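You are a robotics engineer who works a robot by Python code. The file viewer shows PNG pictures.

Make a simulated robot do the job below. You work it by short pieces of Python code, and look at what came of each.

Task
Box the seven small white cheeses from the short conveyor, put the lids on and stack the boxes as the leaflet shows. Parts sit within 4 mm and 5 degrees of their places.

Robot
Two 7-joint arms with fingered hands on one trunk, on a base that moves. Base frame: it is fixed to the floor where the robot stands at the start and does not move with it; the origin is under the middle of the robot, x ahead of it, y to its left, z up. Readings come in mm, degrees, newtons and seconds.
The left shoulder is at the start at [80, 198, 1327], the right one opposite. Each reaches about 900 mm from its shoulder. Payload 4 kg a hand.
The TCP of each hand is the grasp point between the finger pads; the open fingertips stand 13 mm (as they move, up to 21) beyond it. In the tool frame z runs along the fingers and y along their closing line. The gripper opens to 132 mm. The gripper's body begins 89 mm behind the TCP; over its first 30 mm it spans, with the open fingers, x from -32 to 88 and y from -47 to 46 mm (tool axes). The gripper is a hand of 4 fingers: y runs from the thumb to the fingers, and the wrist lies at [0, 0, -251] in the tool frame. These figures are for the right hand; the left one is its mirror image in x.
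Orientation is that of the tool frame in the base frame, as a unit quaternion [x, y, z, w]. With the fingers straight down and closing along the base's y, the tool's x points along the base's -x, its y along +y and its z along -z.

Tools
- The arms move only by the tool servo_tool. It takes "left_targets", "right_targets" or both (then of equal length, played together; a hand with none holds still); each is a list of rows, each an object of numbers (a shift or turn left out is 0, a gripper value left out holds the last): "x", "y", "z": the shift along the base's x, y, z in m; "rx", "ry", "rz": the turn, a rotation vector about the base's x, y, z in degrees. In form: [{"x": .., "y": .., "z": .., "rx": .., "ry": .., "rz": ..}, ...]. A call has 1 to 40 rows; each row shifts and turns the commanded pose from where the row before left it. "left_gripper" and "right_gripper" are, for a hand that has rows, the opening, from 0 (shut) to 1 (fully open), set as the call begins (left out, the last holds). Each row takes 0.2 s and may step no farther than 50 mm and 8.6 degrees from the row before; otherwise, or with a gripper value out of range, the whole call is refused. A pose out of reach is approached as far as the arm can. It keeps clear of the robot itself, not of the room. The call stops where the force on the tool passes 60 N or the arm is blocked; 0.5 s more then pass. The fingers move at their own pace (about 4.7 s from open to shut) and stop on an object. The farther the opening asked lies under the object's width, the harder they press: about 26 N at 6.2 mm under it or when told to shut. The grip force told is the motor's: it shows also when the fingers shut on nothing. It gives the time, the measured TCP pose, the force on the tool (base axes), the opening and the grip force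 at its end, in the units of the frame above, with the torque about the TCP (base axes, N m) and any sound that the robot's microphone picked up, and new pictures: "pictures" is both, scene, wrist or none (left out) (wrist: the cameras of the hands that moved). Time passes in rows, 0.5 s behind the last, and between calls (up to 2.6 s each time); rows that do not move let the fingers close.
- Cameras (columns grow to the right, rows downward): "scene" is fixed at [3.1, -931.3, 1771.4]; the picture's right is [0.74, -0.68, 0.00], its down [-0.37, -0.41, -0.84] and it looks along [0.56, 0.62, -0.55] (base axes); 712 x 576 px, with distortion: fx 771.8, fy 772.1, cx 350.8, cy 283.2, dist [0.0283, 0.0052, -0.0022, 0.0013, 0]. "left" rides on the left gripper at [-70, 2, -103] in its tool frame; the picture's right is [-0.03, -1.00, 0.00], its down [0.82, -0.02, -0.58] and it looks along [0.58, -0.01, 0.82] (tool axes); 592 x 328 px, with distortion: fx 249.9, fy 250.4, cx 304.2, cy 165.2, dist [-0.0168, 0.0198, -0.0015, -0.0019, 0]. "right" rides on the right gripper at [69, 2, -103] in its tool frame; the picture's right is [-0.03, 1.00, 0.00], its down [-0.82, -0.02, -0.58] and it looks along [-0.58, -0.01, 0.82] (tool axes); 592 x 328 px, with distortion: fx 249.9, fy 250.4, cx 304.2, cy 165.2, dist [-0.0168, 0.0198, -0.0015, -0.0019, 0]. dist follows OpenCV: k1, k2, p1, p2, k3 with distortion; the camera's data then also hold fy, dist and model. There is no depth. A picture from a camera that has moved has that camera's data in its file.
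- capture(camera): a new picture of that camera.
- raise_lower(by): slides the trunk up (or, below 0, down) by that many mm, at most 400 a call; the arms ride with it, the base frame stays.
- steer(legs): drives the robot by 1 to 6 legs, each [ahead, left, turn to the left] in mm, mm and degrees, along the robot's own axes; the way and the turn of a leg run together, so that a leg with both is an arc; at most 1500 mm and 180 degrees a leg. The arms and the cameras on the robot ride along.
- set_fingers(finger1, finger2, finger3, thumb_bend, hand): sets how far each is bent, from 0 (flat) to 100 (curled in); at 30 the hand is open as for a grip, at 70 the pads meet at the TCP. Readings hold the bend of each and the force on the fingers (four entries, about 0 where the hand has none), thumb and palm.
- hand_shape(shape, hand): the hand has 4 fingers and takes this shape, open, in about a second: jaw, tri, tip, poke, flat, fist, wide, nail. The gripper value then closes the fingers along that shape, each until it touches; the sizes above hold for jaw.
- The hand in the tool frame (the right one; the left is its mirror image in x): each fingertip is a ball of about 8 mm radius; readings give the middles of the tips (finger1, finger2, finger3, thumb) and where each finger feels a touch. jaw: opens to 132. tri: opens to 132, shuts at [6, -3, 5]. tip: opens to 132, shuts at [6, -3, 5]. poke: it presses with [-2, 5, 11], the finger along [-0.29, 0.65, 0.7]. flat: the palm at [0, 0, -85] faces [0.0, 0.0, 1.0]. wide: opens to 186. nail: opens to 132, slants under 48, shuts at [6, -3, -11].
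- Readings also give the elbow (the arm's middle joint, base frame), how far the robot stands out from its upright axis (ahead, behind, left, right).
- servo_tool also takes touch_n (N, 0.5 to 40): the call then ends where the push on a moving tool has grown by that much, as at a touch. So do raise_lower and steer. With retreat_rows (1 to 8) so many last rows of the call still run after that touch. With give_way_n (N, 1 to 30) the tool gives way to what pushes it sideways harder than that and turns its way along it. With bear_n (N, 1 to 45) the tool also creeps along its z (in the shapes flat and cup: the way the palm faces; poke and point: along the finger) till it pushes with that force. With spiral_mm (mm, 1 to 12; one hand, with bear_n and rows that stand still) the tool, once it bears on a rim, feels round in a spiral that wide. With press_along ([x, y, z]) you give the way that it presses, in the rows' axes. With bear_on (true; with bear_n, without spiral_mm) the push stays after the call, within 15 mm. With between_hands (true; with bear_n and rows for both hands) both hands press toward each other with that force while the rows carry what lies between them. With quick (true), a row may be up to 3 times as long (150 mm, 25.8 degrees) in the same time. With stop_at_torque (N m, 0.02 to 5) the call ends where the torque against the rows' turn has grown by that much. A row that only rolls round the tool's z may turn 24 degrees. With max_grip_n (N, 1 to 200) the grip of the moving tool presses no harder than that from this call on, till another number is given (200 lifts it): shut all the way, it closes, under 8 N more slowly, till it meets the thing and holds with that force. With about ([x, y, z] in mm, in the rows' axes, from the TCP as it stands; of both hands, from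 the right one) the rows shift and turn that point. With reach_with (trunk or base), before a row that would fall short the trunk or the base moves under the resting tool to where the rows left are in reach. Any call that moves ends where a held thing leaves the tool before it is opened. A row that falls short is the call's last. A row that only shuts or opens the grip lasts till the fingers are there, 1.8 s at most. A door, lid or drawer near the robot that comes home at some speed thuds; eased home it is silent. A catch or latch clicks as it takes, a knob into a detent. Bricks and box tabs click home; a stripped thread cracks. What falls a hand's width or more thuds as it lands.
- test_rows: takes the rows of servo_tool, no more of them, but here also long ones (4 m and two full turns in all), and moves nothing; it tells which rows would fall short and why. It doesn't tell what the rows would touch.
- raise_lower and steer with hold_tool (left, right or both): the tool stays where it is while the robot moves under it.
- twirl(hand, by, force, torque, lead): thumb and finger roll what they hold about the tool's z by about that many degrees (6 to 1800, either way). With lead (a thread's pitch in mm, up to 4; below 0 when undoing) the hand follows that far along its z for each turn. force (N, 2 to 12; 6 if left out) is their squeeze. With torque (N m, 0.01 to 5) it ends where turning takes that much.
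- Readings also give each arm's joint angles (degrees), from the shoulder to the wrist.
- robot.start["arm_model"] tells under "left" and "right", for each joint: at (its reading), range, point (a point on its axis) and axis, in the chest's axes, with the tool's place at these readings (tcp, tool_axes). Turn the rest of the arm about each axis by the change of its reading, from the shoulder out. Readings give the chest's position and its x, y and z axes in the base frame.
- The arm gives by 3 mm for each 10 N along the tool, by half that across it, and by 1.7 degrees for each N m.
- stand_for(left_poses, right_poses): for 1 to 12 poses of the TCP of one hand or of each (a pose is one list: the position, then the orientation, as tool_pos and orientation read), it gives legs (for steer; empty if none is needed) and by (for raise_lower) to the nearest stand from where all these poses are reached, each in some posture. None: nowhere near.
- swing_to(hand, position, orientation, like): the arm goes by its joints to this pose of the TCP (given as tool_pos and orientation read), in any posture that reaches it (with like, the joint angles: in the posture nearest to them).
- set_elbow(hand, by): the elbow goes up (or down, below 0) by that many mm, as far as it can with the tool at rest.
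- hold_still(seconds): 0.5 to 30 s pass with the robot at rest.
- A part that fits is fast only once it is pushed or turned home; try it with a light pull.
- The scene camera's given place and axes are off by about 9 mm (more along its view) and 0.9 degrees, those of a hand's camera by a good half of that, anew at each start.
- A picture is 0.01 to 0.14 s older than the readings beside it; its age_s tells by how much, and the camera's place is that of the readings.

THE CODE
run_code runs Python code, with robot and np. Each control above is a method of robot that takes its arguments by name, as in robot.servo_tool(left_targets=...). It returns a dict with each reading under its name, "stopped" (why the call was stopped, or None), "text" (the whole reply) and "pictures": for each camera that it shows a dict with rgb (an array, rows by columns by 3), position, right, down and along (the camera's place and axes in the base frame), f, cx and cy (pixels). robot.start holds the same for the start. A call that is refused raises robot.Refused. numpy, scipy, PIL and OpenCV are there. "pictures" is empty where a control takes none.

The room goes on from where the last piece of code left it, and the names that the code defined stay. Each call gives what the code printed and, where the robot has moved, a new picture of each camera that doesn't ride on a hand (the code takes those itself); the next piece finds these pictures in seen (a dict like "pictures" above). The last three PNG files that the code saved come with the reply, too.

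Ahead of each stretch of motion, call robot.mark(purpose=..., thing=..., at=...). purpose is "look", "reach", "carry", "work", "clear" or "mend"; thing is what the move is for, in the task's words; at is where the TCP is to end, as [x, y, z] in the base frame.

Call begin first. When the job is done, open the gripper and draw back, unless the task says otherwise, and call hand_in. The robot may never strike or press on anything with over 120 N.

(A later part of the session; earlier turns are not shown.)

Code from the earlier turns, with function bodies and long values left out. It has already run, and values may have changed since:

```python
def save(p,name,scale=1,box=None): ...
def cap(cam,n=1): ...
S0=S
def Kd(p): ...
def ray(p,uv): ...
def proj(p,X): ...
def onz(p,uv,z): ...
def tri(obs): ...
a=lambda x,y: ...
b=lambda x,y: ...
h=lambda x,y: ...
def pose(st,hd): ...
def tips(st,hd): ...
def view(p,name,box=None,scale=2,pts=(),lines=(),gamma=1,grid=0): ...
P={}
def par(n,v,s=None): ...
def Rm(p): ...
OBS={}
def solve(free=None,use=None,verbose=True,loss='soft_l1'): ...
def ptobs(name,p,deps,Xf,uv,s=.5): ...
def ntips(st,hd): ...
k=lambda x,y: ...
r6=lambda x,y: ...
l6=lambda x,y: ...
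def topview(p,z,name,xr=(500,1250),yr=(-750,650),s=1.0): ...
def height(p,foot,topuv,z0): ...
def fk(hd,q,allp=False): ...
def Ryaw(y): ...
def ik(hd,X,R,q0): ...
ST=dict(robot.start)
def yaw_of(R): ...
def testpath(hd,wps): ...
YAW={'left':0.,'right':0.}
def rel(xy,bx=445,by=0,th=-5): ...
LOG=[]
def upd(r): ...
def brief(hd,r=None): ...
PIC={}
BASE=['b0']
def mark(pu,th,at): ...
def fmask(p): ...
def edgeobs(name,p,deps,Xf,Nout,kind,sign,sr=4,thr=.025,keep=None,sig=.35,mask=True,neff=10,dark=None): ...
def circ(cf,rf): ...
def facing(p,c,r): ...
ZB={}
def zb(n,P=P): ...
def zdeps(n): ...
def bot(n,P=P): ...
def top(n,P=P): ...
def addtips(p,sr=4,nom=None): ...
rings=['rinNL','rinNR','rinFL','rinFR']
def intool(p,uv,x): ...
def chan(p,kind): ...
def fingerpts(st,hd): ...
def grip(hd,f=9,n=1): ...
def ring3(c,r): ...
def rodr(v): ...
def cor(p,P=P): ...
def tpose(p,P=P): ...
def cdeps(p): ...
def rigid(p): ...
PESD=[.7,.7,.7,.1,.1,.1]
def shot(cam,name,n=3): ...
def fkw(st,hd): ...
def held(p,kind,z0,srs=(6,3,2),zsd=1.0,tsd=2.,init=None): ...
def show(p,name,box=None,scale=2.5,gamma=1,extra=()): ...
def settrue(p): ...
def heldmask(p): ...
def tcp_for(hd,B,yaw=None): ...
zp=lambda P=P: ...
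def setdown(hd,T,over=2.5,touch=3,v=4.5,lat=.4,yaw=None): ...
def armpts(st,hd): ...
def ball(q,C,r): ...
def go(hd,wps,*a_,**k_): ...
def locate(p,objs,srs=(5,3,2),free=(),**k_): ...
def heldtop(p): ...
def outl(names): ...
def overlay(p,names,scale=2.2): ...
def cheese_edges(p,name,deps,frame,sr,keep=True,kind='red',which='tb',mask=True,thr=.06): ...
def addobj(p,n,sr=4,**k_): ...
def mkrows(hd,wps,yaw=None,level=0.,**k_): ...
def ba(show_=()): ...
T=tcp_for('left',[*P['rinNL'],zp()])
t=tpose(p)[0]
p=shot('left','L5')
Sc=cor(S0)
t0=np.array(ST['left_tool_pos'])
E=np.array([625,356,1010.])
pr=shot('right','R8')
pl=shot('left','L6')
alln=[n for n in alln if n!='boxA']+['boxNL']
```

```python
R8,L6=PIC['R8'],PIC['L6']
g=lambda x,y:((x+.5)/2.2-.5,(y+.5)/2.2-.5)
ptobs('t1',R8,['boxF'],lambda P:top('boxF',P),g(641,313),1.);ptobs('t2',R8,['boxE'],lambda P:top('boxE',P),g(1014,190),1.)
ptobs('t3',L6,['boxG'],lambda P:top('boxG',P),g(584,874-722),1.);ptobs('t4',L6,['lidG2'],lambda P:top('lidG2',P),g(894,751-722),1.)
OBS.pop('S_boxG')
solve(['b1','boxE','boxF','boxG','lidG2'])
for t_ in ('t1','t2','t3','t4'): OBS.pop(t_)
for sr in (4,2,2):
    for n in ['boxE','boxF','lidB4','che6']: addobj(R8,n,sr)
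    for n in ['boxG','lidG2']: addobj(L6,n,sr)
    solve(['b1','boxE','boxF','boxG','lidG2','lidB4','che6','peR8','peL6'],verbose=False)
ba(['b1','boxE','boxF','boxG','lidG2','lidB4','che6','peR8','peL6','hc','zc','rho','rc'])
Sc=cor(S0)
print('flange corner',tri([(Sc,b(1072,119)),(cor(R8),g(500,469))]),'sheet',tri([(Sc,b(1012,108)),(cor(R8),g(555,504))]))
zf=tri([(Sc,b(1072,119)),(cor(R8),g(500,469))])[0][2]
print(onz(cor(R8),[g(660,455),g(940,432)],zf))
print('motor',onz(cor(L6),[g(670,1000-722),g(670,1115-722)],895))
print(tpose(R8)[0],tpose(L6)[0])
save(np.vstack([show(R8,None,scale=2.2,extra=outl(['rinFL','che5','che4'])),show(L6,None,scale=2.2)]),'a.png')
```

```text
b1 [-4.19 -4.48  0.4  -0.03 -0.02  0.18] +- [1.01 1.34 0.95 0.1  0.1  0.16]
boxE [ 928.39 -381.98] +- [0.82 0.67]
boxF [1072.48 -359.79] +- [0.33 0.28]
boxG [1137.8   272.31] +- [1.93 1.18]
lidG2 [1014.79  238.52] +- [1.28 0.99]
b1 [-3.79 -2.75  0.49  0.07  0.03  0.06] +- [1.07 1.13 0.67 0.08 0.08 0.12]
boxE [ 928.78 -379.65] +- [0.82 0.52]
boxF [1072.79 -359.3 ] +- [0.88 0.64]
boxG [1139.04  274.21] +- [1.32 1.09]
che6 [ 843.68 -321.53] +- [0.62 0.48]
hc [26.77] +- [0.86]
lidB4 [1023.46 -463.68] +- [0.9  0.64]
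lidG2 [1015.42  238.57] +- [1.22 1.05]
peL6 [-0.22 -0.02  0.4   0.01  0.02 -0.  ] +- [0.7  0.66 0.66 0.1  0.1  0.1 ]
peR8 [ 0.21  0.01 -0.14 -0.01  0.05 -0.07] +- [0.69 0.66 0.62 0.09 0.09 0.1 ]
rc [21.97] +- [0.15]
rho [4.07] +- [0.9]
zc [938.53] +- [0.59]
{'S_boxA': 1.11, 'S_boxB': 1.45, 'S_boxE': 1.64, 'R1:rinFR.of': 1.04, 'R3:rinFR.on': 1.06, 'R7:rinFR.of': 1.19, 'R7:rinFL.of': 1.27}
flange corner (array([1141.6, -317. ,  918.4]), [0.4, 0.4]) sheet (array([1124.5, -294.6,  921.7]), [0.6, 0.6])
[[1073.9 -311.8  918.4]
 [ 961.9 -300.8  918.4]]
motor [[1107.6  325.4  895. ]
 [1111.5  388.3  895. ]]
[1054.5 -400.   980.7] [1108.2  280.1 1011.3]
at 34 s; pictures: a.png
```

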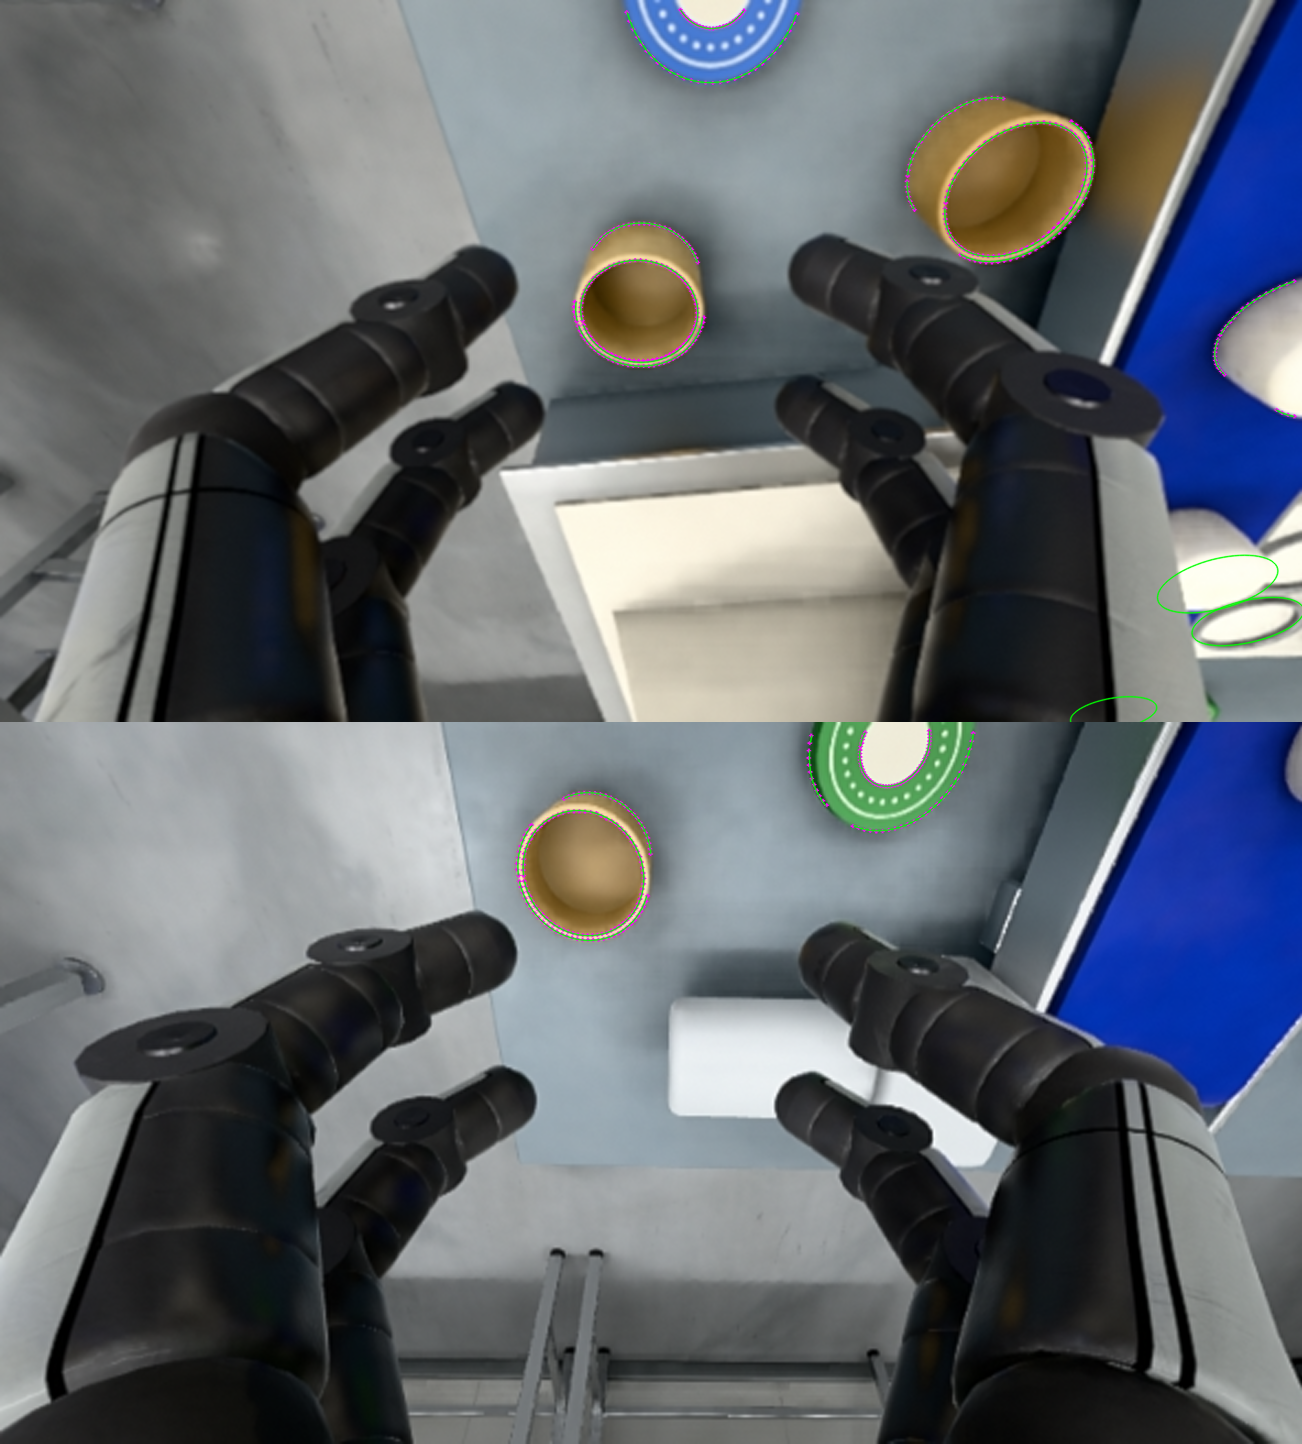

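```python
RAW=dict(ST)
ZOFF={'left':1.0,'right':0.}
def tomap(t):
    d=P[BASE[0]]; o=np.array([700,0,900.]); return rodr(d[3:])@(np.array(t)-o)+o+d[:3]
def upd(r,hds=('left','right')):
    for k_,v in r.items():
        if k_!='pictures': ST[k_]=v; RAW[k_]=v
    for hd in ('left','right'):
        y=yaw_of(pose(ST,hd)[1]); YAW[hd]+=(y-YAW[hd]+180)%360-180
        ST[hd+'_tool_pos']=[round(float(v),1) for v in tomap(RAW[hd+'_tool_pos'])+[0,0,ZOFF[hd]]]
    LOG.append(r); return r
def shot(cam,name,n=3):
    p=cap(cam,n); p['cam']=cam; p['base']=BASE[0] if cam!='scene' else 'b0'; p['st']=dict(RAW); p['name']=name; PIC[name]=p
    if cam!='scene': p['pe']='pe'+name; par(p['pe'],[0,0,ZOFF[cam],0,0,0],PESD); rigid(p)
    return p
CNT={'left':10,'right':10,'scene':10}
def snap(cam,n=3):
    CNT[cam]+=1; return shot(cam,cam[0].upper()+str(CNT[cam]),n)
def brief(hd,r=None):
    r=r or LOG[-1]; R=pose(ST,hd)[1]; z=R.apply([0,0,1])
    extra={k_:v for k_,v in r.items() if k_ not in robot.start and not any(s_ in k_ for s_ in ('_touch','joints allow','stopped in',('left' if hd=='right' else 'right')+'_mean'))}
    print(f"t={ST['clock']} {hd} pos",ST[hd+'_tool_pos'],'yaw %.1f tilt %.2f %.2f'%(YAW[hd],np.degrees(z[0]),np.degrees(z[1])),'F',ST[hd+'_force'],'T',ST[hd+'_torque'],'w',ST[hd+'_grip_width'],'ff',ST[hd+'_finger forces'],'stop',(r['stopped'] or '')[:110],extra,'q',ST[hd+'_joint angles'],'chest',ST['chest position'][2])
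settrue(R8); c=P['boxF']
mark('reach','box',[*c,879])
go('right',[[c[0],c[1]-1,925],[*c,879.5]],yaw=85,v=24,yspan=(0,.6),blend=25)
p=snap('right'); locate(p,['boxF','boxE'])
grip('right',8)
p3=snap('right'); held(p3,'box',tpose(p)[0][2]-top('boxF')[2])
show(p3,'a.png',scale=2)
```

```text
6 rows t=36.6 right pos [1072.7, -360.6, 881.2] yaw 85.1 tilt 0.07 -0.25 F [-0.1, 0.0, 0.9] T [0.01, -0.02, 0.02] w 57.0 ff [0.0, 0.0, 0.0, 0.0, 0.1, 0.0] stop  {} q [8.7, 33.8, 36.3, 21.9, 143.2, 111.9, -45.3] chest 1324.5
peR11 [ 0.09  0.73  0.06 -0.    0.   -0.  ] +- [0.06 0.08 0.1  0.09 0.06 0.05]
{'R11:boxF.o': 0.16, 'R11:boxF.i': 0.16, 'R11:boxF.b': 0.14, 'R11:boxE.i': 0.27, 'R11:boxE.b': 0.31}
true tcp [1072.3 -358.9  881.9] dev [1055.  -155.   893.3]
t=38.2 right pos [1072.4, -360.5, 880.7] yaw 85.1 tilt 0.07 -0.25 F [-1.2, -0.1, 0.1] T [0.03, 0.03, 0.01] w 36.3 ff [7.1, 6.4, 7.2, 0.0, 6.7, 0.0] stop  {'right_mean force': [0.0, 0.07, 0.14]} q [8.7, 33.8, 36.2, 21.9, 143.2, 111.9, -45.3] chest 1324.5
held [-0.25  0.05 -3.8  -0.12 -0.03] {'R12:h.i': 0.2, 'R12:h.o': 0.21, 'R12:h.b': 0.18}
at 38 s; pictures: scene, a.png
```

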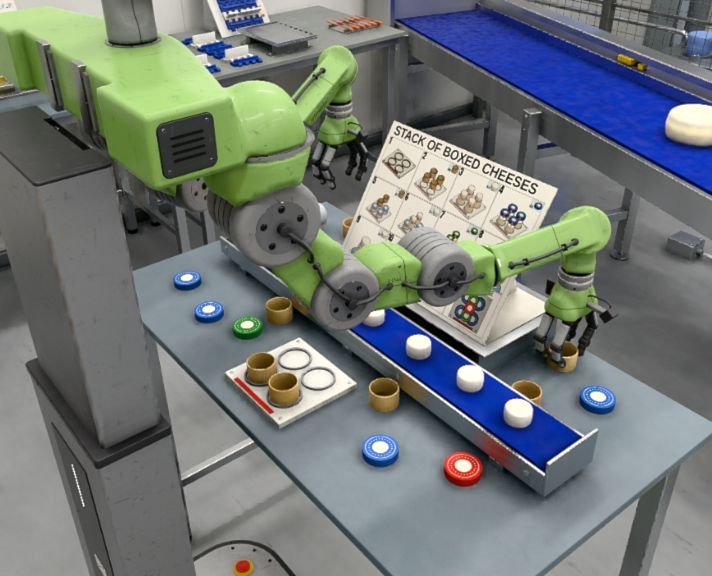

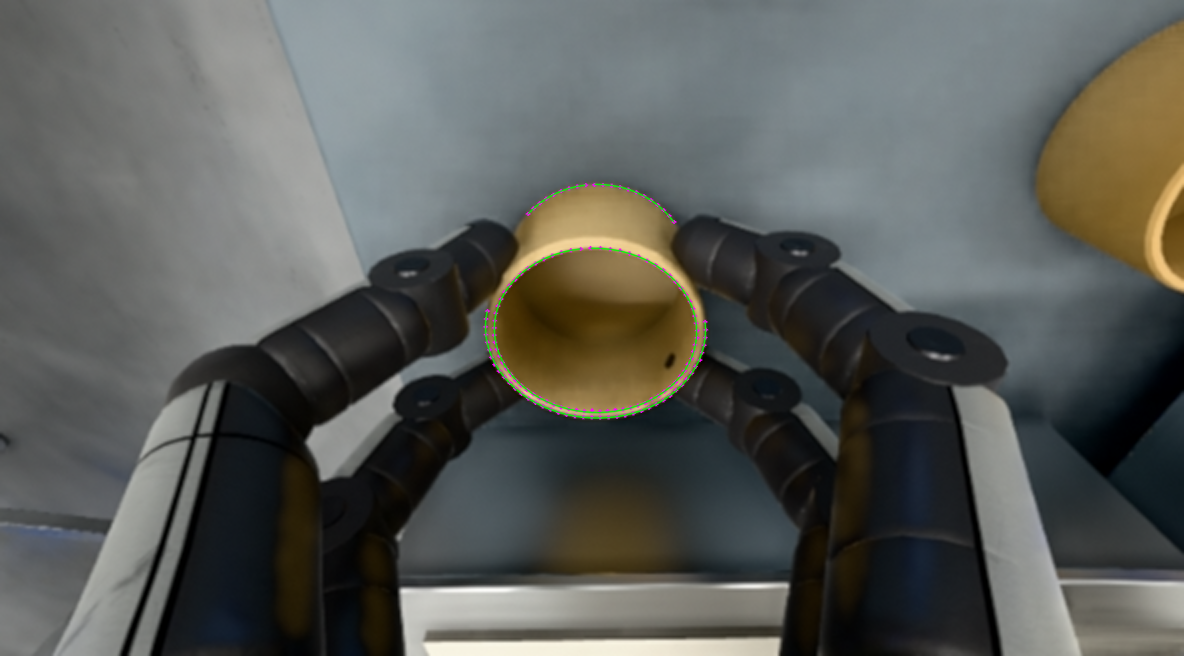

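```python
settrue(p); t0=np.array(ST['right_tool_pos']); T=tcp_for('right',[*P['rinFR'],zp()],85); print(T)
mark('carry','box',T)
go('right',[t0+[-3,-12,70],[905,-372,988],[785,-240,984],T+[0,0,55],T+[0,0,12]],yaw=85,blend=[35,40,40,28],level=.5)
p=snap('right'); held(p,'box',-3.8); heldmask(p); locate(p,['rinFR','rinFL','boxNR','boxNL','lidG1','boxB'],srs=(7,4,2))
print(tcp_for('right',[*P['rinFR'],zp()]))
show(p,'a.png')
```

```text
[706.9 -86.7 892.7]
Traceback (most recent call last):
  File "code27", line 4, in <module>
    go('right',[t0+[-3,-12,70],[905,-372,988],[785,-240,984],T+[0,0,55],T+[0,0,12]],yaw=85,blend=[35,40,40,28],level=.5)
    ~~^^^^^^^^^^^^^^^^^^^^^^^^^^^^^^^^^^^^^^^^^^^^^^^^^^^^^^^^^^^^^^^^^^^^^^^^^^^^^^^^^^^^^^^^^^^^^^^^^^^^^^^^^^^^^^^^^^
  File "code18", line 5, in go
    d=np.array(wps[-1],float)-np.array(ST[hd+'_tool_pos']); r=_go(hd,wps,*a_,**k_); CUM[hd]=CUM[hd]+d; return r
                                                              ~~~^^^^^^^^^^^^^^^^^
  File "code9", line 42, in go
    if 'every row is in reach' not in t['text']: raise RuntimeError(f'{len(rows)} rows: '+t['text'])
                                                 ^^^^^^^^^^^^^^^^^^^^^^^^^^^^^^^^^^^^^^^^^^^^^^^^^^^
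RuntimeError: 18 rows: right hand would fall short: row 10, 11, 12, 13, 14, 15, 16 (row 10: the arm would meet the robot's body; short by 39.0 mm and 0.0 degrees; another posture of the arm reaches the last pose; with reach_with the robot looks for a place from which the rows are in reach)
right fingertips at the last pose, as now bent (base frame): [[682.0, -102.0, 898.0], [686.0, -66.0, 898.0], [737.0, -70.0, 898.0], [732.0, -107.0, 898.0]]
at 38 s; pictures: scene
```

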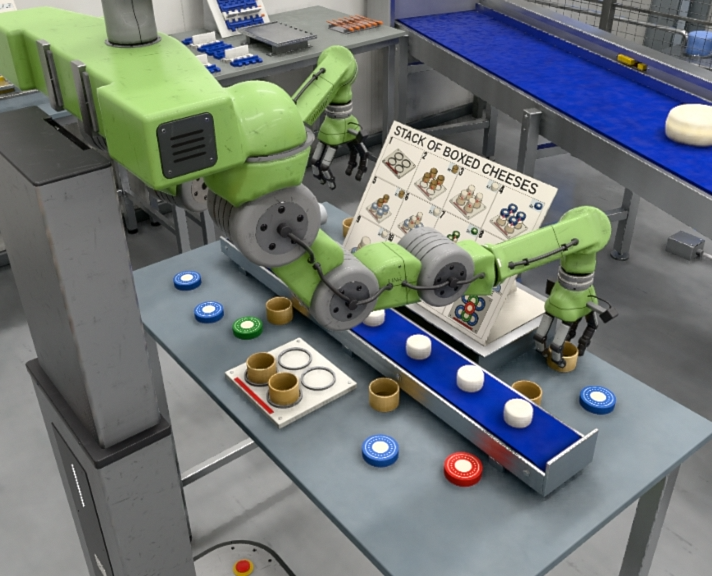

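```python
def tst(hd,wps,dz=0):
    r=testpath(hd,[[w[0],w[1],w[2]-dz,w[3]] for w in wps]); return r['text'].split('\n')[0][:170]
C0=np.mean([P[n] for n in rings],0); NM=(P['rinNL']+P['rinNR'])/2; FM=(P['rinFL']+P['rinFR'])/2
for nm,xy in (('FR',P['rinFR']),('NR',P['rinNR']),('NL',P['rinNL']),('NM',NM),('C',C0),('FM',FM)):
    for hd,yw,pre in (('right',85,[[900,-370,900,85],[800,-200,880,85]]),('left',-95,[[900,280,900,-95],[800,150,880,-95]])):
        ok=[z for z in range(860,1030,20) if 'every row' in tst(hd,pre+[[*xy,860,yw],[*xy,z,yw]])]
        print(nm,hd,ok[-1:] )
for dz in (60,80,100): print(dz,tst('right',[[1000,-440,900,85],[*P['lidB4'],864,85]],dz))
print(ST['trunk travel left (down, up)'])
```

```text
FR right [960]
FR left []
NR right [940]
NR left []
NL right [980]
NL left []
NM right [960]
NM left []
C right [980]
C left []
FM right [980]
FM left []
60 every row is in reach
80 every row is in reach
100 every row is in reach
[-733.0, 107.0]
at 38 s; pictures: scene
```

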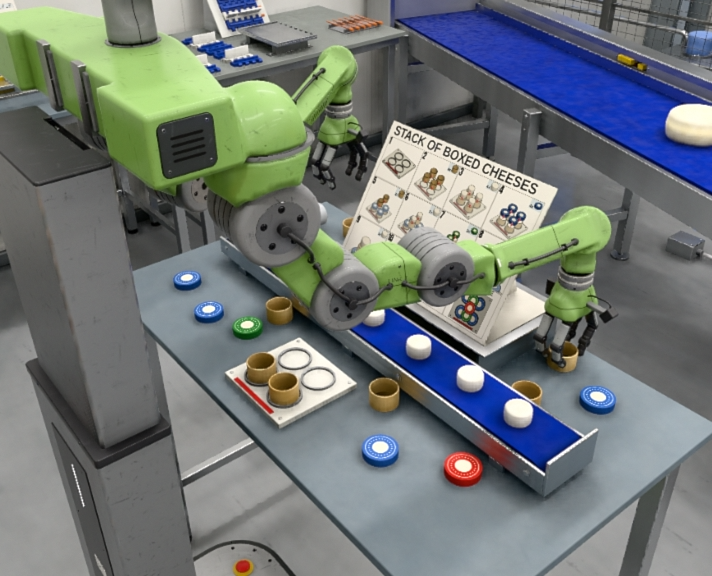

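```python
for yw in (-95,-185):
  for dz in (0,100):
    print(yw,dz,tst('left',[[900,280,985,yw],[800,150,985,yw],[*P['rinFL'],950,yw],[*P['rinFL'],890,yw]],dz))
    print(yw,dz,tst('left',[[900,280,985,yw],[800,150,985,yw],[*P['rinNL'],950,yw],[*P['rinNL'],890,yw]],dz))
print(testpath('left',[[900,280,900,-95],[800,150,880,-95],[*FM,860,-95]])['text'])
for n in ('rinFR','rinNR'): print(n,tst('right',[[905,-372,988,85],[785,-240,984,85],[*P[n],950,85],[*P[n],885,85]],100))
```

```text
-95 0 left hand would fall short: row 2, 3, 4 (row 2: the arm would meet the robot's body; short by 123.0 mm and 0.0 degrees; another posture of the arm reaches the last pose; 
-95 0 left hand would fall short: row 2, 3, 4 (row 2: the arm would meet the robot's body; short by 123.0 mm and 0.0 degrees; another posture of the arm reaches the last pose; 
-95 100 every row is in reach
-95 100 every row is in reach
-185 0 left hand would fall short: row 2, 3, 4 (row 2: the arm would meet the robot's body; short by 123.0 mm and 0.0 degrees; another posture of the arm reaches the last pose; 
-185 0 left hand would fall short: row 2, 3, 4 (row 2: the arm would meet the robot's body; short by 123.0 mm and 0.0 degrees; another posture of the arm reaches the last pose; 
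-185 100 every row is in reach
-185 100 every row is in reach
left hand would fall short: row 2 (row 2: the arm would meet the robot's body; short by 63.0 mm and 0.0 degrees; another posture of the arm reaches the last pose; with reach_with the robot looks for a place from which the rows are in reach)
left fingertips at the last pose, as now bent (base frame): [[749.0, -69.0, 854.0], [752.0, -33.0, 854.0], [678.0, -27.0, 854.0], [675.0, -62.0, 854.0]]
rinFR every row is in reach
rinNR every row is in reach
at 38 s; pictures: scene
```

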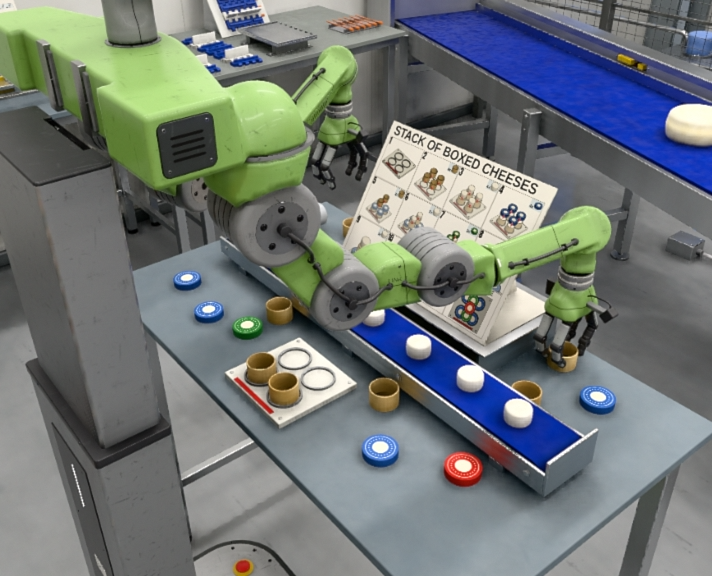

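```python
settrue(L6); c=P['boxG']
mark('reach','box',[*c,879])
go('left',[[c[0],c[1],935],[*c,879]],yaw=-95,v=28,blend=25)
pl=snap('left'); locate(pl,['boxG'])
grip('left',8)
p3=snap('left'); held(p3,'box',tpose(pl)[0][2]-top('boxG')[2])
show(p3,'a.png',scale=2)
```

```text
7 rows t=40.1 left pos [1136.5, 275.1, 880.0] yaw -95.1 tilt -0.01 -0.16 F [-0.2, -0.7, 0.6] T [0.0, 0.01, -0.03] w 57.8 ff [0.1, 0.0, 0.0, 0.0, 0.0, 0.0] stop  {} q [15.4, 48.5, 8.1, 36.9, 37.9, -114.2, 22.4] chest 1324.5
peL11 [ 0.09 -0.22  0.6   0.02  0.   -0.  ] +- [0.06 0.09 0.15 0.09 0.1  0.1 ]
{'L11:boxG.o': 0.33, 'L11:boxG.i': 0.34, 'L11:boxG.b': 0.1}
true tcp [1137.   275.5  879.4] dev [1069.3  162.5  990.6]
t=41.7 left pos [1136.5, 274.9, 880.1] yaw -95.1 tilt -0.01 -0.16 F [-0.2, -1.5, -1.1] T [0.0, -0.02, 0.01] w 36.9 ff [7.7, 6.4, 7.4, 0.0, 6.1, 0.0] stop  {'left_mean force': [0.1, -0.1, 0.0]} q [15.3, 48.4, 8.2, 37.0, 37.9, -114.2, 22.4] chest 1324.5
held [ 0.13 -0.55 -5.63 -0.03 -0.59] {'L12:h.i': 0.3, 'L12:h.o': 0.29, 'L12:h.b': 0.17}
at 42 s; pictures: scene, a.png
```

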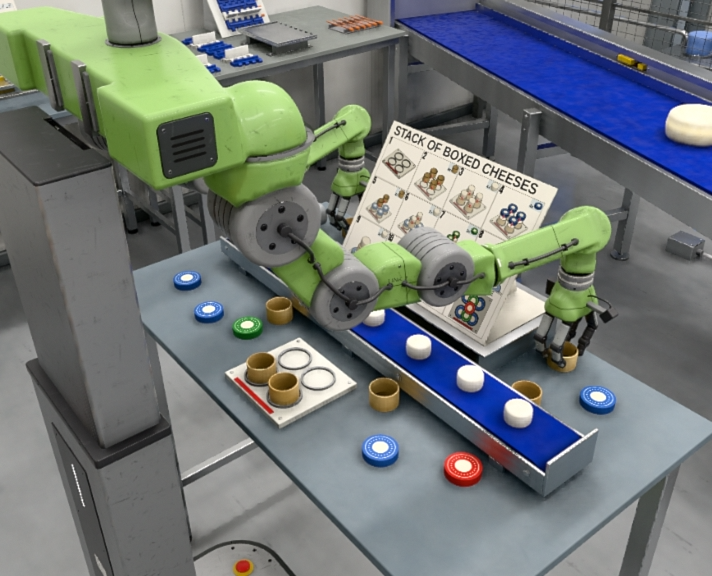

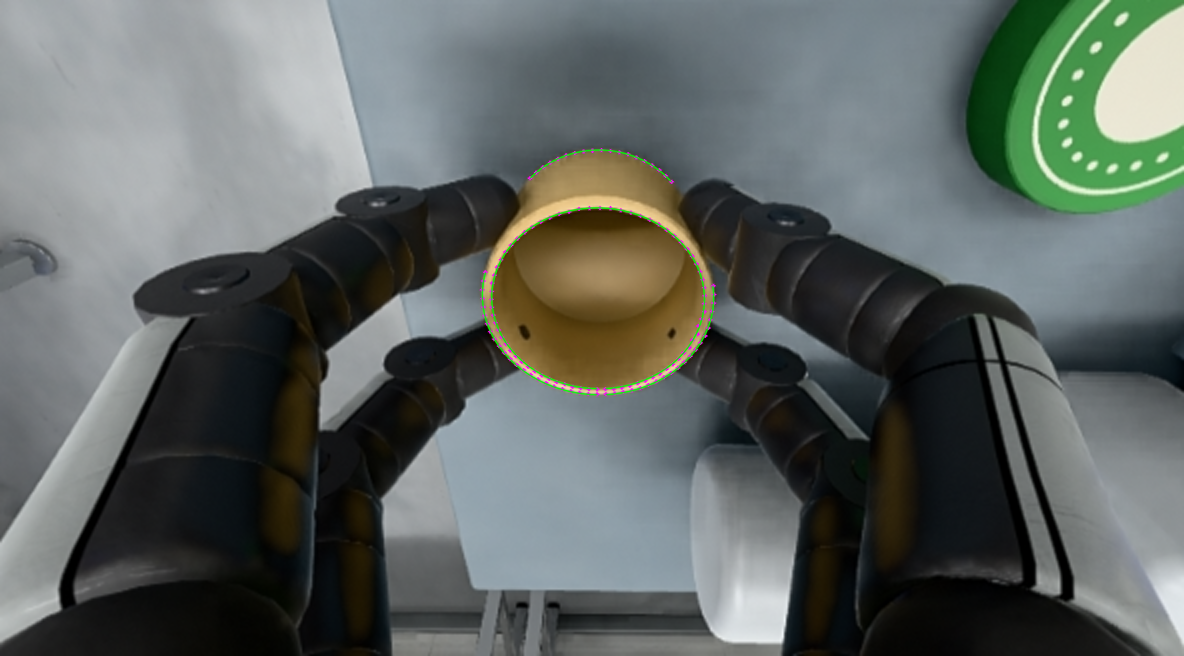

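```python
T=tcp_for('right',[*P['rinFR'],zp()],85)
mark('carry','box',T)
upd(robot.raise_lower(by=100)); brief('left');brief('right')
go('right',[[905,-375,988],[785,-240,984],T+[0,0,55],T+[0,0,12]],yaw=85,blend=[50,50,28],level=.5)
p=snap('right'); held(p,'box',-3.8); heldmask(p); locate(p,['rinFR','rinFL','boxNR','boxNL','lidG1','boxB'],srs=(7,4,2))
print(tcp_for('right',[*P['rinFR'],zp()]))
show(p,'a.png')
```

```text
t=43.5 left pos [1136.8, 275.0, 979.0] yaw -95.1 tilt 0.08 -0.08 F [-0.3, -0.5, 0.6] T [-0.04, 0.03, 0.0] w 36.0 ff [7.6, 5.4, 7.7, 0.0, 4.4, 0.0] stop  {} q [15.4, 48.5, 7.9, 37.2, 37.9, -114.2, 22.4] chest 1423.1
t=43.5 right pos [1073.0, -359.9, 980.2] yaw 85.1 tilt -0.09 -0.24 F [0.5, -0.7, 0.3] T [-0.02, -0.04, -0.03] w 35.9 ff [6.1, 6.5, 6.3, 0.0, 6.7, 0.0] stop  {} q [8.7, 33.5, 37.3, 20.9, 143.5, 111.4, -45.0] chest 1423.1
16 rows t=48.3 right pos [704.4, -87.3, 904.2] yaw 85.1 tilt -0.01 -0.16 F [0.4, -0.5, -0.6] T [0.03, -0.02, 0.01] w 35.8 ff [9.3, 8.2, 9.3, 0.0, 8.2, 0.0] stop  {} q [-41.1, -45.5, 48.7, 97.1, 136.0, 124.8, -2.8] chest 1419.8
held [-0.33  0.35 -3.57 -0.08 -0.14] {'R13:h.i': 0.28, 'R13:h.o': 0.44, 'R13:h.b': 0.37}
peR13 [ 0.38  1.32 -0.11 -0.17  0.06  0.01] +- [0.11 0.06 0.12 0.04 0.07 0.03]
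{'R13:rinFR.on': 0.21, 'R13:rinFL.of': 0.4, 'R13:rinFL.if': 0.26, 'R13:boxNR.o': 0.44, 'R13:boxNR.i': 0.6, 'R13:boxNR.b': 0.38, 'R13:lidG1.o': 0.37, 'R13:lidG1.w': 0.13, 'R13:lidG1.b': 0.33, 'R13:boxB.o': 1.4, 'R13:boxB.i': 0.43, 'R13:boxB.b': 0.25}
true tcp [704.7 -86.1 905.1] dev [1053.5 -155.3  992. ]
[707.1 -86.9 892.9]
at 48 s; pictures: scene, a.png
```

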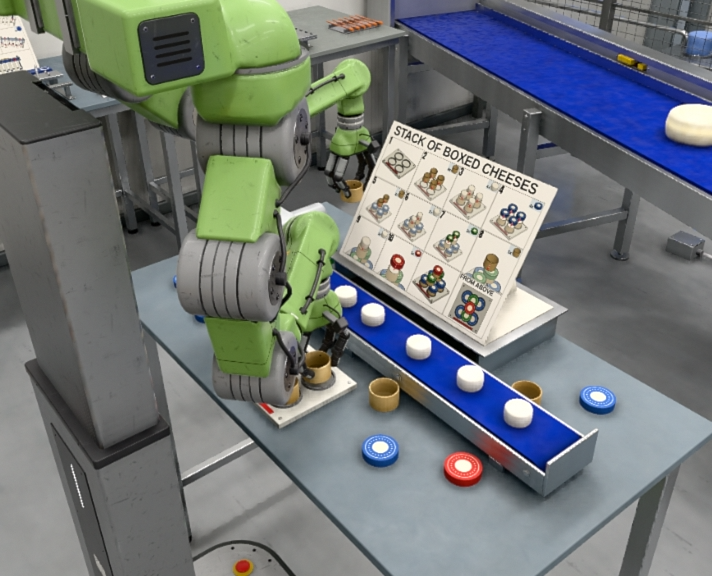

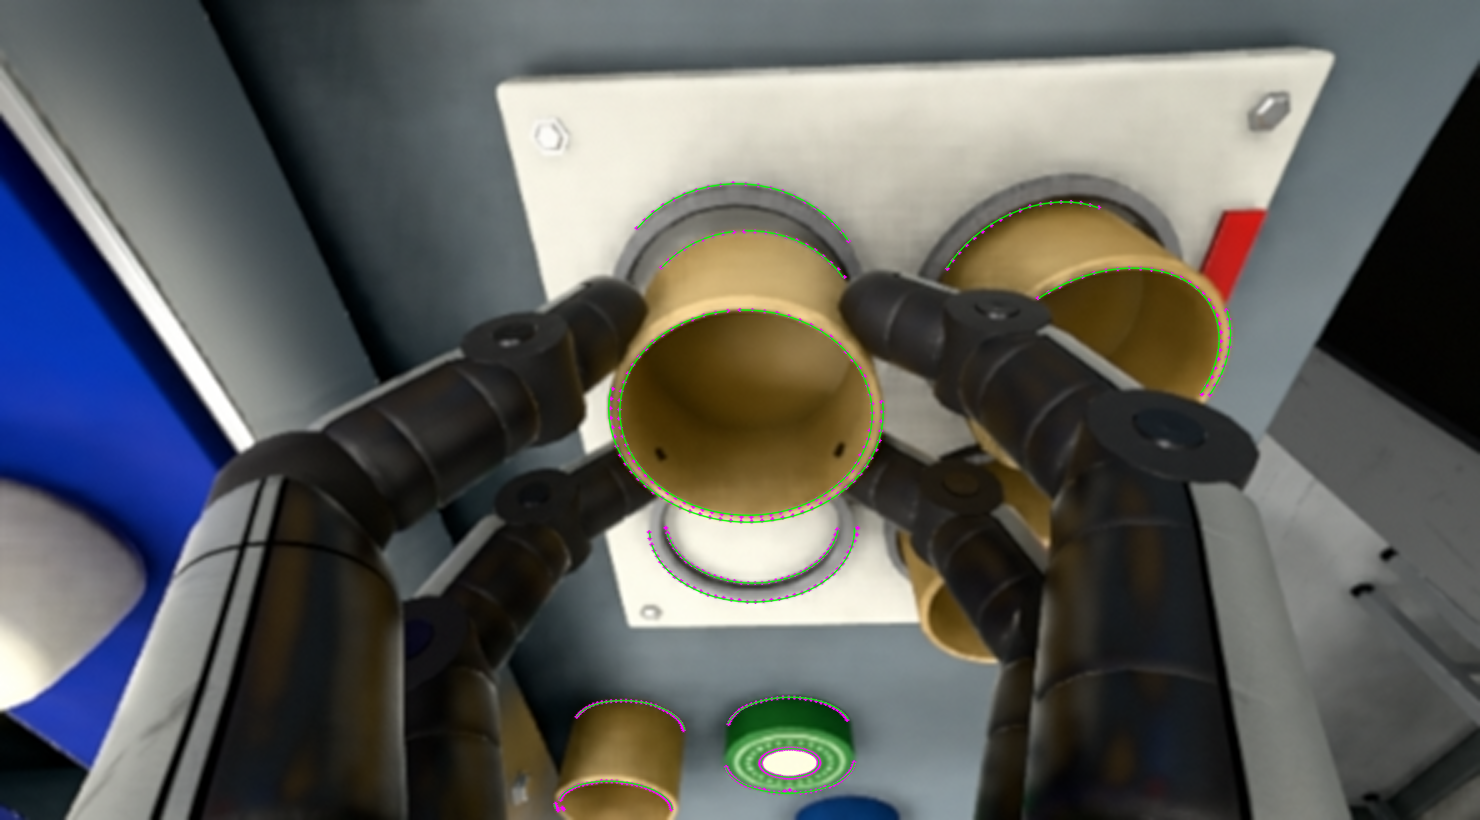

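```python
OBS.pop('R13:boxB.o',None)
def place(p,T,gain=.8,**k_):
    hd=p['cam']; settrue(p); t=np.array(ST[hd+'_tool_pos']); T2=T.copy(); T2[:2]=t[:2]+gain*(T[:2]-t[:2]); print('cmd shift',T2-t); return setdown(hd,T2,**k_)
place(p,tcp_for('right',[*P['rinFR'],zp()]))
p=snap('right'); held(p,'box',-3.6); heldmask(p); locate(p,['rinFR','rinFL','boxNR','lidG1'])
print(heldtop(p),P['rinFR'],zp()+P['hb'])
show(p,'a.png',scale=2)
```

```text
cmd shift [  2.   -0.7 -12.2]
5 rows t=50.0 right pos [708.0, -88.4, 893.1] yaw 85.1 tilt -0.01 -0.16 F [-0.7, 0.4, 1.5] T [0.03, 0.02, -0.03] w 35.8 ff [8.7, 8.5, 8.8, 0.0, 7.9, 0.0] stop stopped in row 5 (right hand): the force on the tool changed by as much as was asked; the commanded pose now l {} q [-40.5, -43.9, 46.7, 95.9, 137.6, 122.1, -1.8] chest 1419.8
held [-0.45  0.4  -3.55  0.02 -0.29] {'R14:h.i': 0.25, 'R14:h.o': 0.38, 'R14:h.b': 0.39}
peR14 [-0.26  1.54 -0.97 -0.15  0.01  0.02] +- [0.1  0.05 0.11 0.04 0.08 0.04]
{'R14:rinFR.on': 0.36, 'R14:rinFL.of': 0.39, 'R14:rinFL.if': 0.26, 'R14:boxNR.o': 0.61, 'R14:boxNR.i': 0.71, 'R14:boxNR.b': 0.45, 'R14:lidG1.o': 0.38, 'R14:lidG1.w': 0.16, 'R14:lidG1.b': 0.32}
true tcp [707.7 -86.2 892.8] dev [1054.5 -154.8  994.4]
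[707.3 -85.7 896.3] [706.8 -86.4] [896.5]
at 50 s; pictures: scene, a.png
```

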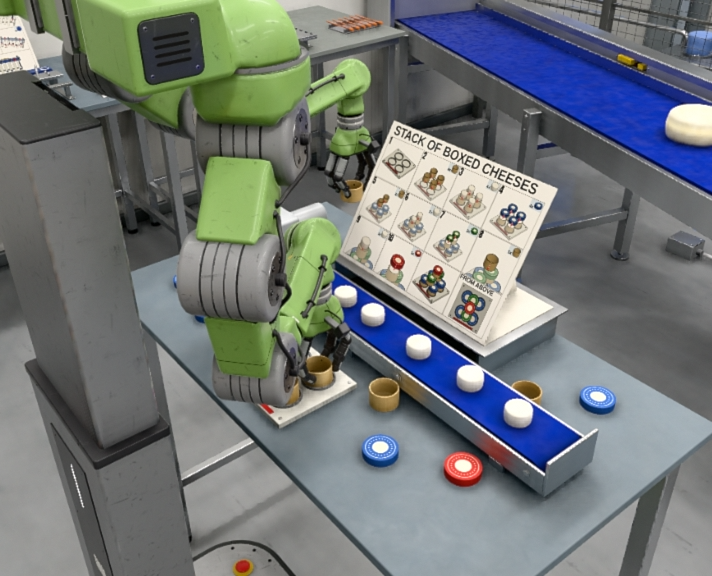

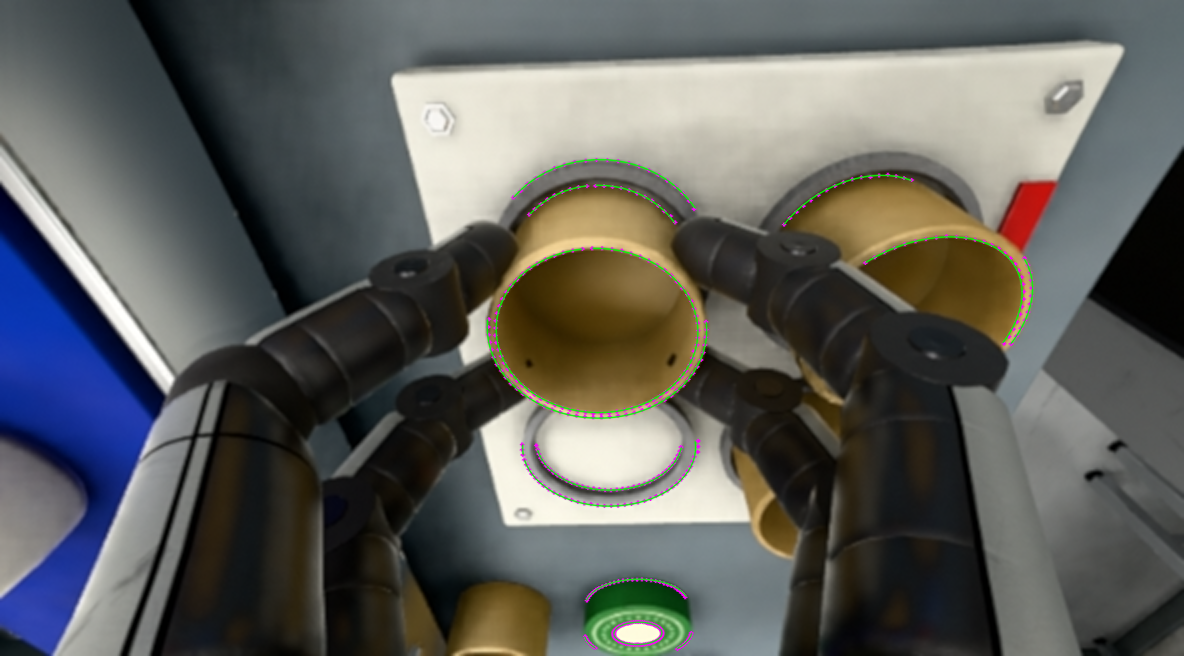

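```python
par('boxFR',heldtop(p)[:2],.6); ZB['boxFR']=(['zt','hp'],zp)
settrue(p); t0=np.array(ST['right_tool_pos']); c=P['che5']
mark('clear','box',[*c,972])
go('right',[t0+[0,0,62],[790,-160,975],[*c,972]],yaw=85,w=51,pre=2,blend=[25,40])
pr=snap('right')
T=tcp_for('left',[*P['rinFL'],zp()],-95)
mark('carry','box',T)
go('left',[[910,262,988],[790,120,982],T+[0,0,58],T+[0,0,12]],yaw=-95,blend=[50,50,24],level=.5)
p=snap('left'); held(p,'box',-5.6); heldmask(p); locate(p,['rinFL','boxFR','boxNR','boxNL','lidG1','lidB2'],srs=(7,4,2))
print(tcp_for('left',[*P['rinFL'],zp()]))
show(p,'a.png'); save(overlay(pr,[f'che{i}' for i in range(1,8)],2.5),'b.png')
```

```text
11 rows t=53.7 right pos [845.7, -203.2, 973.3] yaw 85.1 tilt -0.01 -0.16 F [0.1, -0.1, -1.0] T [0.03, -0.03, 0.0] w 51.8 ff [0.0, 0.0, 0.0, 0.0, 0.1, 0.1] stop  {} q [-8.6, -34.2, 67.6, 75.3, 126.6, 139.1, -44.8] chest 1419.8
17 rows t=57.6 left pos [712.8, -15.1, 903.5] yaw -95.1 tilt 0.08 -0.08 F [-0.1, 0.3, 0.1] T [0.01, 0.03, 0.06] w 37.3 ff [8.4, 8.8, 9.4, 0.0, 8.8, 0.0] stop  {} q [-43.7, -46.2, 54.0, 90.5, 41.7, -121.5, 85.5] chest 1422.6
held [ 0.03 -0.05 -5.37  0.39  0.32] {'L13:h.i': 0.37, 'L13:h.o': 0.32, 'L13:h.b': 0.28}
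peL13 [-0.17  1.96  0.33 -0.19 -0.08  0.24] +- [0.07 0.04 0.11 0.03 0.08 0.02]
{'L13:rinFL.on': 0.83, 'L13:boxFR.o': 1.01, 'L13:boxFR.i': 1.28, 'L13:boxNR.o': 0.37, 'L13:boxNR.i': 1.04, 'L13:boxNR.b': 0.56, 'L13:boxNL.o': 0.92, 'L13:boxNL.i': 0.73, 'L13:boxNL.b': 1.23, 'L13:lidG1.o': 0.18, 'L13:lidG1.w': 0.22, 'L13:lidG1.b': 0.19, 'L13:lidB2.o': 0.44, 'L13:lidB2.w': 0.17, 'L13:lidB2.b': 0.15}
true tcp [711.8 -12.7 903.5] dev [1067.2  162.9 1091.3]
[713.2 -13.  891.1]
at 58 s; pictures: scene, a.png, b.png
```

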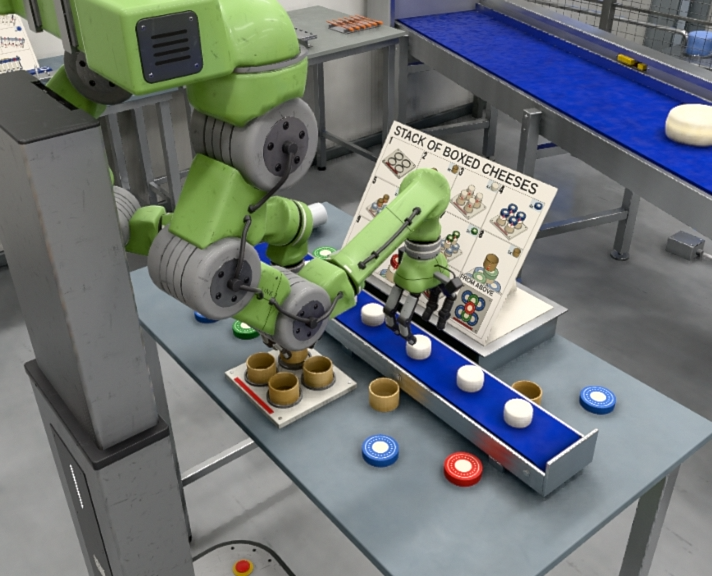

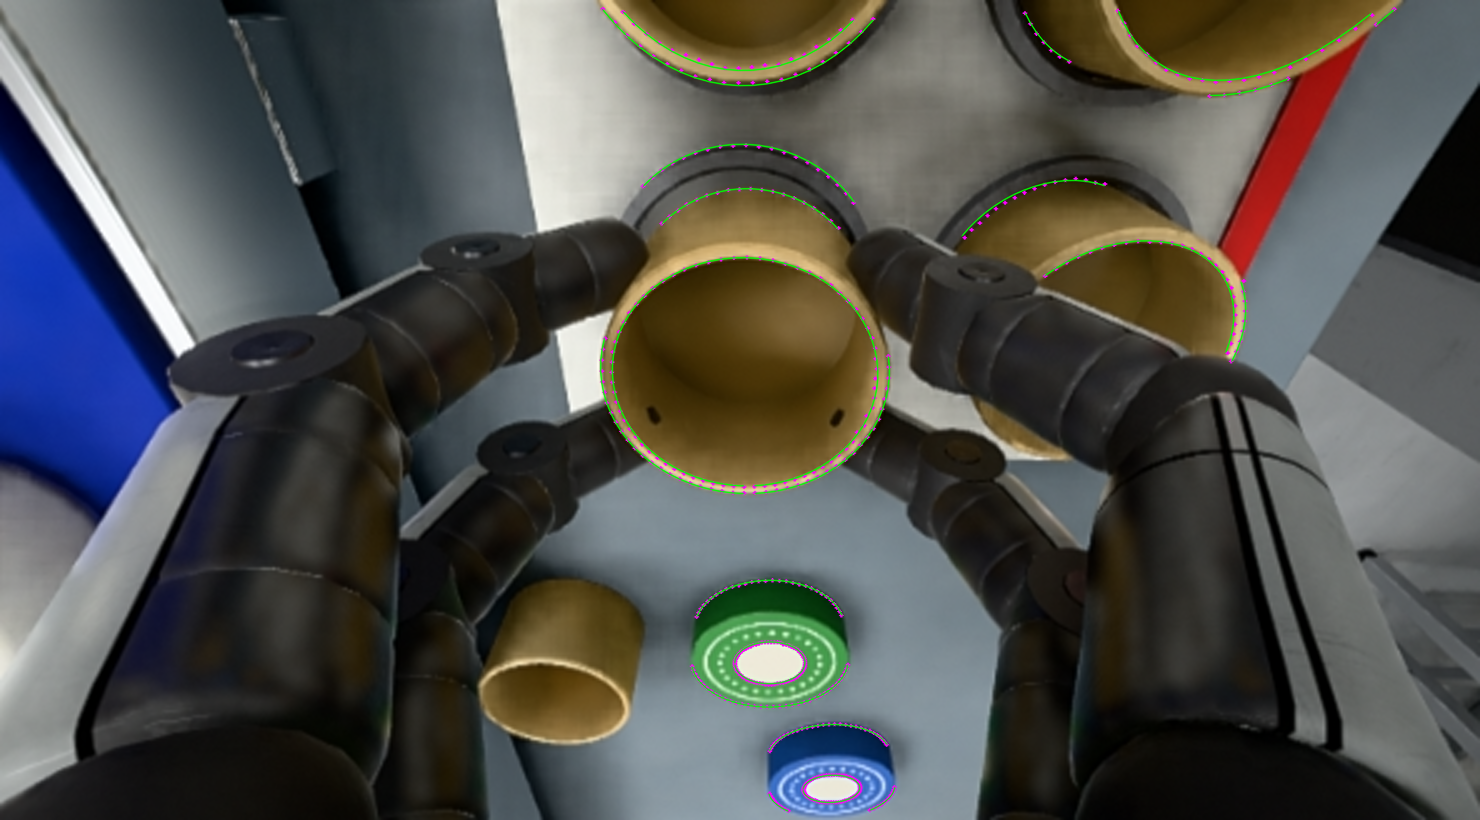

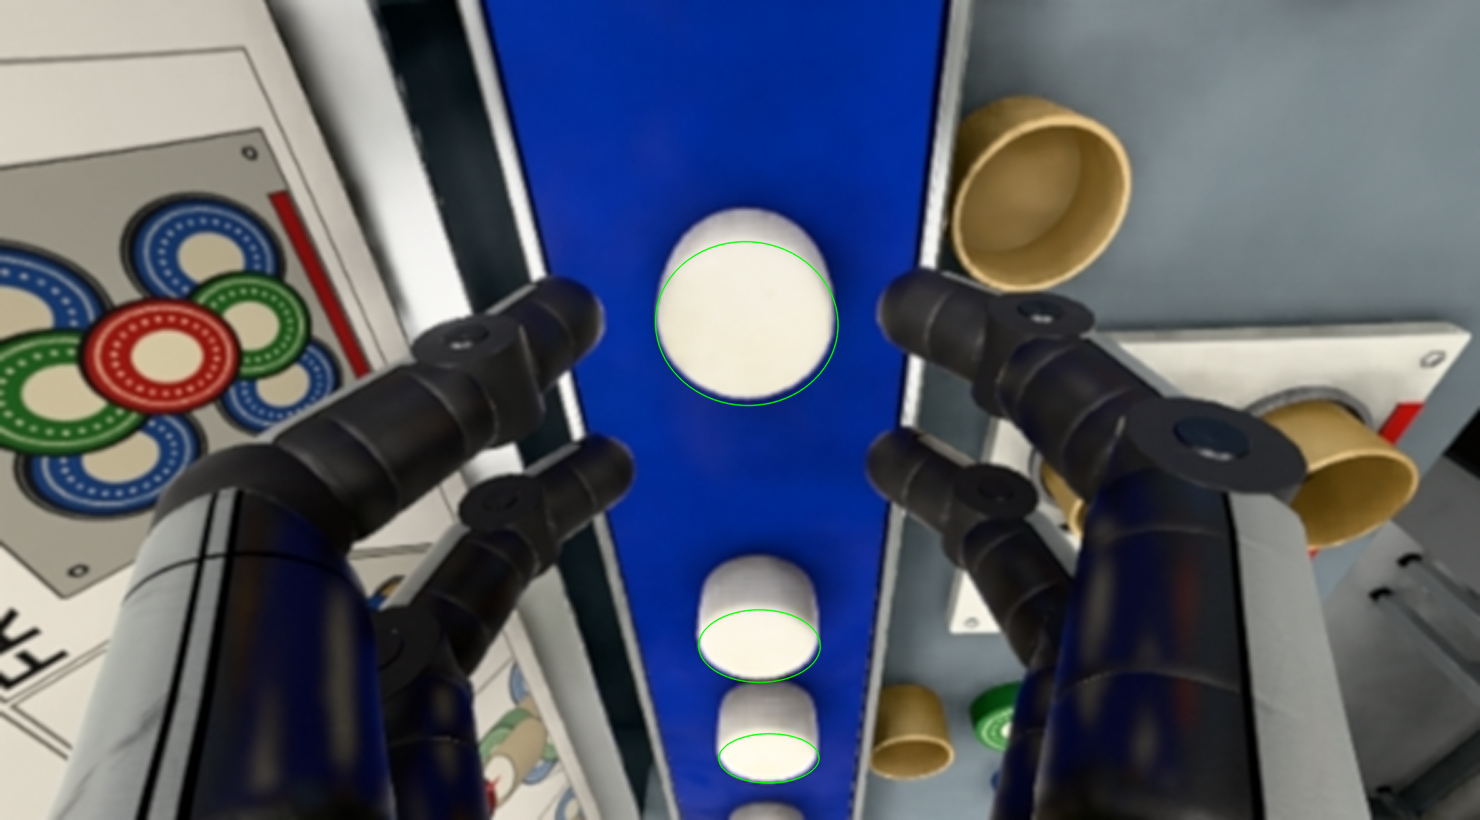

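```python
import time
for sr in (4,2):
    for n in ('che5','che4','boxD','boxB'): addobj(pr,n,sr)
    addobj(pr,'che3',sr,which='t'); addobj(pr,'boxNR',sr,bottom=False)
    solve([pr['pe'],'che5','che4','che3','zc','hc','rc','rho'],verbose=False)
addobj(p,'boxB',3)
for k_ in list(OBS):
    if any(k_.endswith(f'box{q_}.b') for q_ in ('NL','NR','FL','FR')): OBS.pop(k_)
t_=time.time(); ba(['b1','left','right','boxNL','boxNR','boxFR',*rings,'zc','hc','rc','rho','che5',p['pe'],pr['pe']]); print(time.time()-t_)
held(p,'box',-5.5)
place(p,tcp_for('left',[*P['rinFL'],zp()]),gain=.7)
p=snap('left'); held(p,'box',-5.5); heldmask(p)
NB=dict(bottom=False)
locate(p,['rinFL',('boxFR',NB),('boxNR',NB),('boxNL',NB),'lidG1','boxB'])
print(heldtop(p),P['rinFL'],zp()+P['hb'])
show(p,'a.png',scale=2)
```

```text
b1 [-3.88 -1.46  0.05  0.01  0.02  0.08] +- [0.44 0.45 0.38 0.05 0.05 0.06]
boxFR [707.09 -86.14] +- [0.28 0.23]
boxNL [640.02  -7.32] +- [0.23 0.24]
boxNR [633.28 -79.99] +- [0.21 0.22]
che5 [ 846.6  -201.65] +- [0.37 0.35]
hc [27.45] +- [0.64]
left [ 2.86  6.78  6.31 -0.5  -0.13 -0.06] +- [0.24 0.19 0.29 0.06 0.07 0.06]
peL13 [-0.23  0.47  0.6  -0.04  0.01  0.1 ] +- [0.39 0.4  0.39 0.06 0.08 0.07]
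peR15 [-0.   -0.34 -0.05 -0.07 -0.03  0.02] +- [0.34 0.34 0.35 0.06 0.06 0.06]
rc [21.92] +- [0.1]
rho [4.62] +- [0.67]
right [ 3.57 -2.72  2.06  0.18  0.29 -0.14] +- [0.19 0.16 0.27 0.04 0.05 0.04]
rinFL [712.9  -12.74] +- [0.24 0.24]
rinFR [706.73 -86.32] +- [0.24 0.23]
rinNL [639.23  -6.55] +- [0.21 0.23]
rinNR [633.13 -80.2 ] +- [0.21 0.22]
zc [938.68] +- [0.45]
{'S_boxA': 1.11, 'S_boxB': 1.52, 'S_boxE': 1.67, 'R1:rinFR.of': 1.03, 'R3:rinFR.on': 1.08, 'R7:rinFR.of': 1.19, 'R7:rinFL.of': 1.27}
5.95580530166626
held [-0.01 -0.09 -5.45  0.15  0.47] {'L13:h.i': 0.33, 'L13:h.o': 0.28}
cmd shift [  1.   -0.1 -12.2]
5 rows t=59.2 left pos [713.3, -13.8, 890.9] yaw -95.1 tilt 0.15 -0.17 F [-0.1, -0.4, 1.7] T [-0.01, 0.0, -0.02] w 37.6 ff [8.6, 8.6, 9.7, 0.1, 8.7, 0.0] stop stopped in row 5 (left hand): the force on the tool changed by as much as was asked; the commanded pose now li {} q [-43.2, -45.0, 52.1, 89.6, 40.2, -118.8, 83.5] chest 1422.5
held [-0.01 -0.07 -5.71  0.05  0.2 ] {'L14:h.i': 0.32, 'L14:h.o': 0.32, 'L14:h.b': 0.31}
peL14 [-0.56  0.38  1.33  0.02  0.07  0.03] +- [0.04 0.03 0.08 0.04 0.05 0.02]
{'L14:rinFL.on': 0.39, 'L14:boxFR.o': 0.3, 'L14:boxFR.i': 0.63, 'L14:boxNR.o': 0.91, 'L14:boxNR.i': 0.69, 'L14:boxNL.o': 0.88, 'L14:boxNL.i': 0.72, 'L14:lidG1.o': 0.2, 'L14:lidG1.w': 0.18, 'L14:lidG1.b': 0.18, 'L14:boxB.o': 0.39, 'L14:boxB.i': 0.36, 'L14:boxB.b': 0.25}
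true tcp [713.3 -12.6 891. ] dev [1067.8  163.1 1093.5]
[713.2 -12.6 896.7] [712.9 -12.7] [896.6]
at 59 s; pictures: scene, a.png
```

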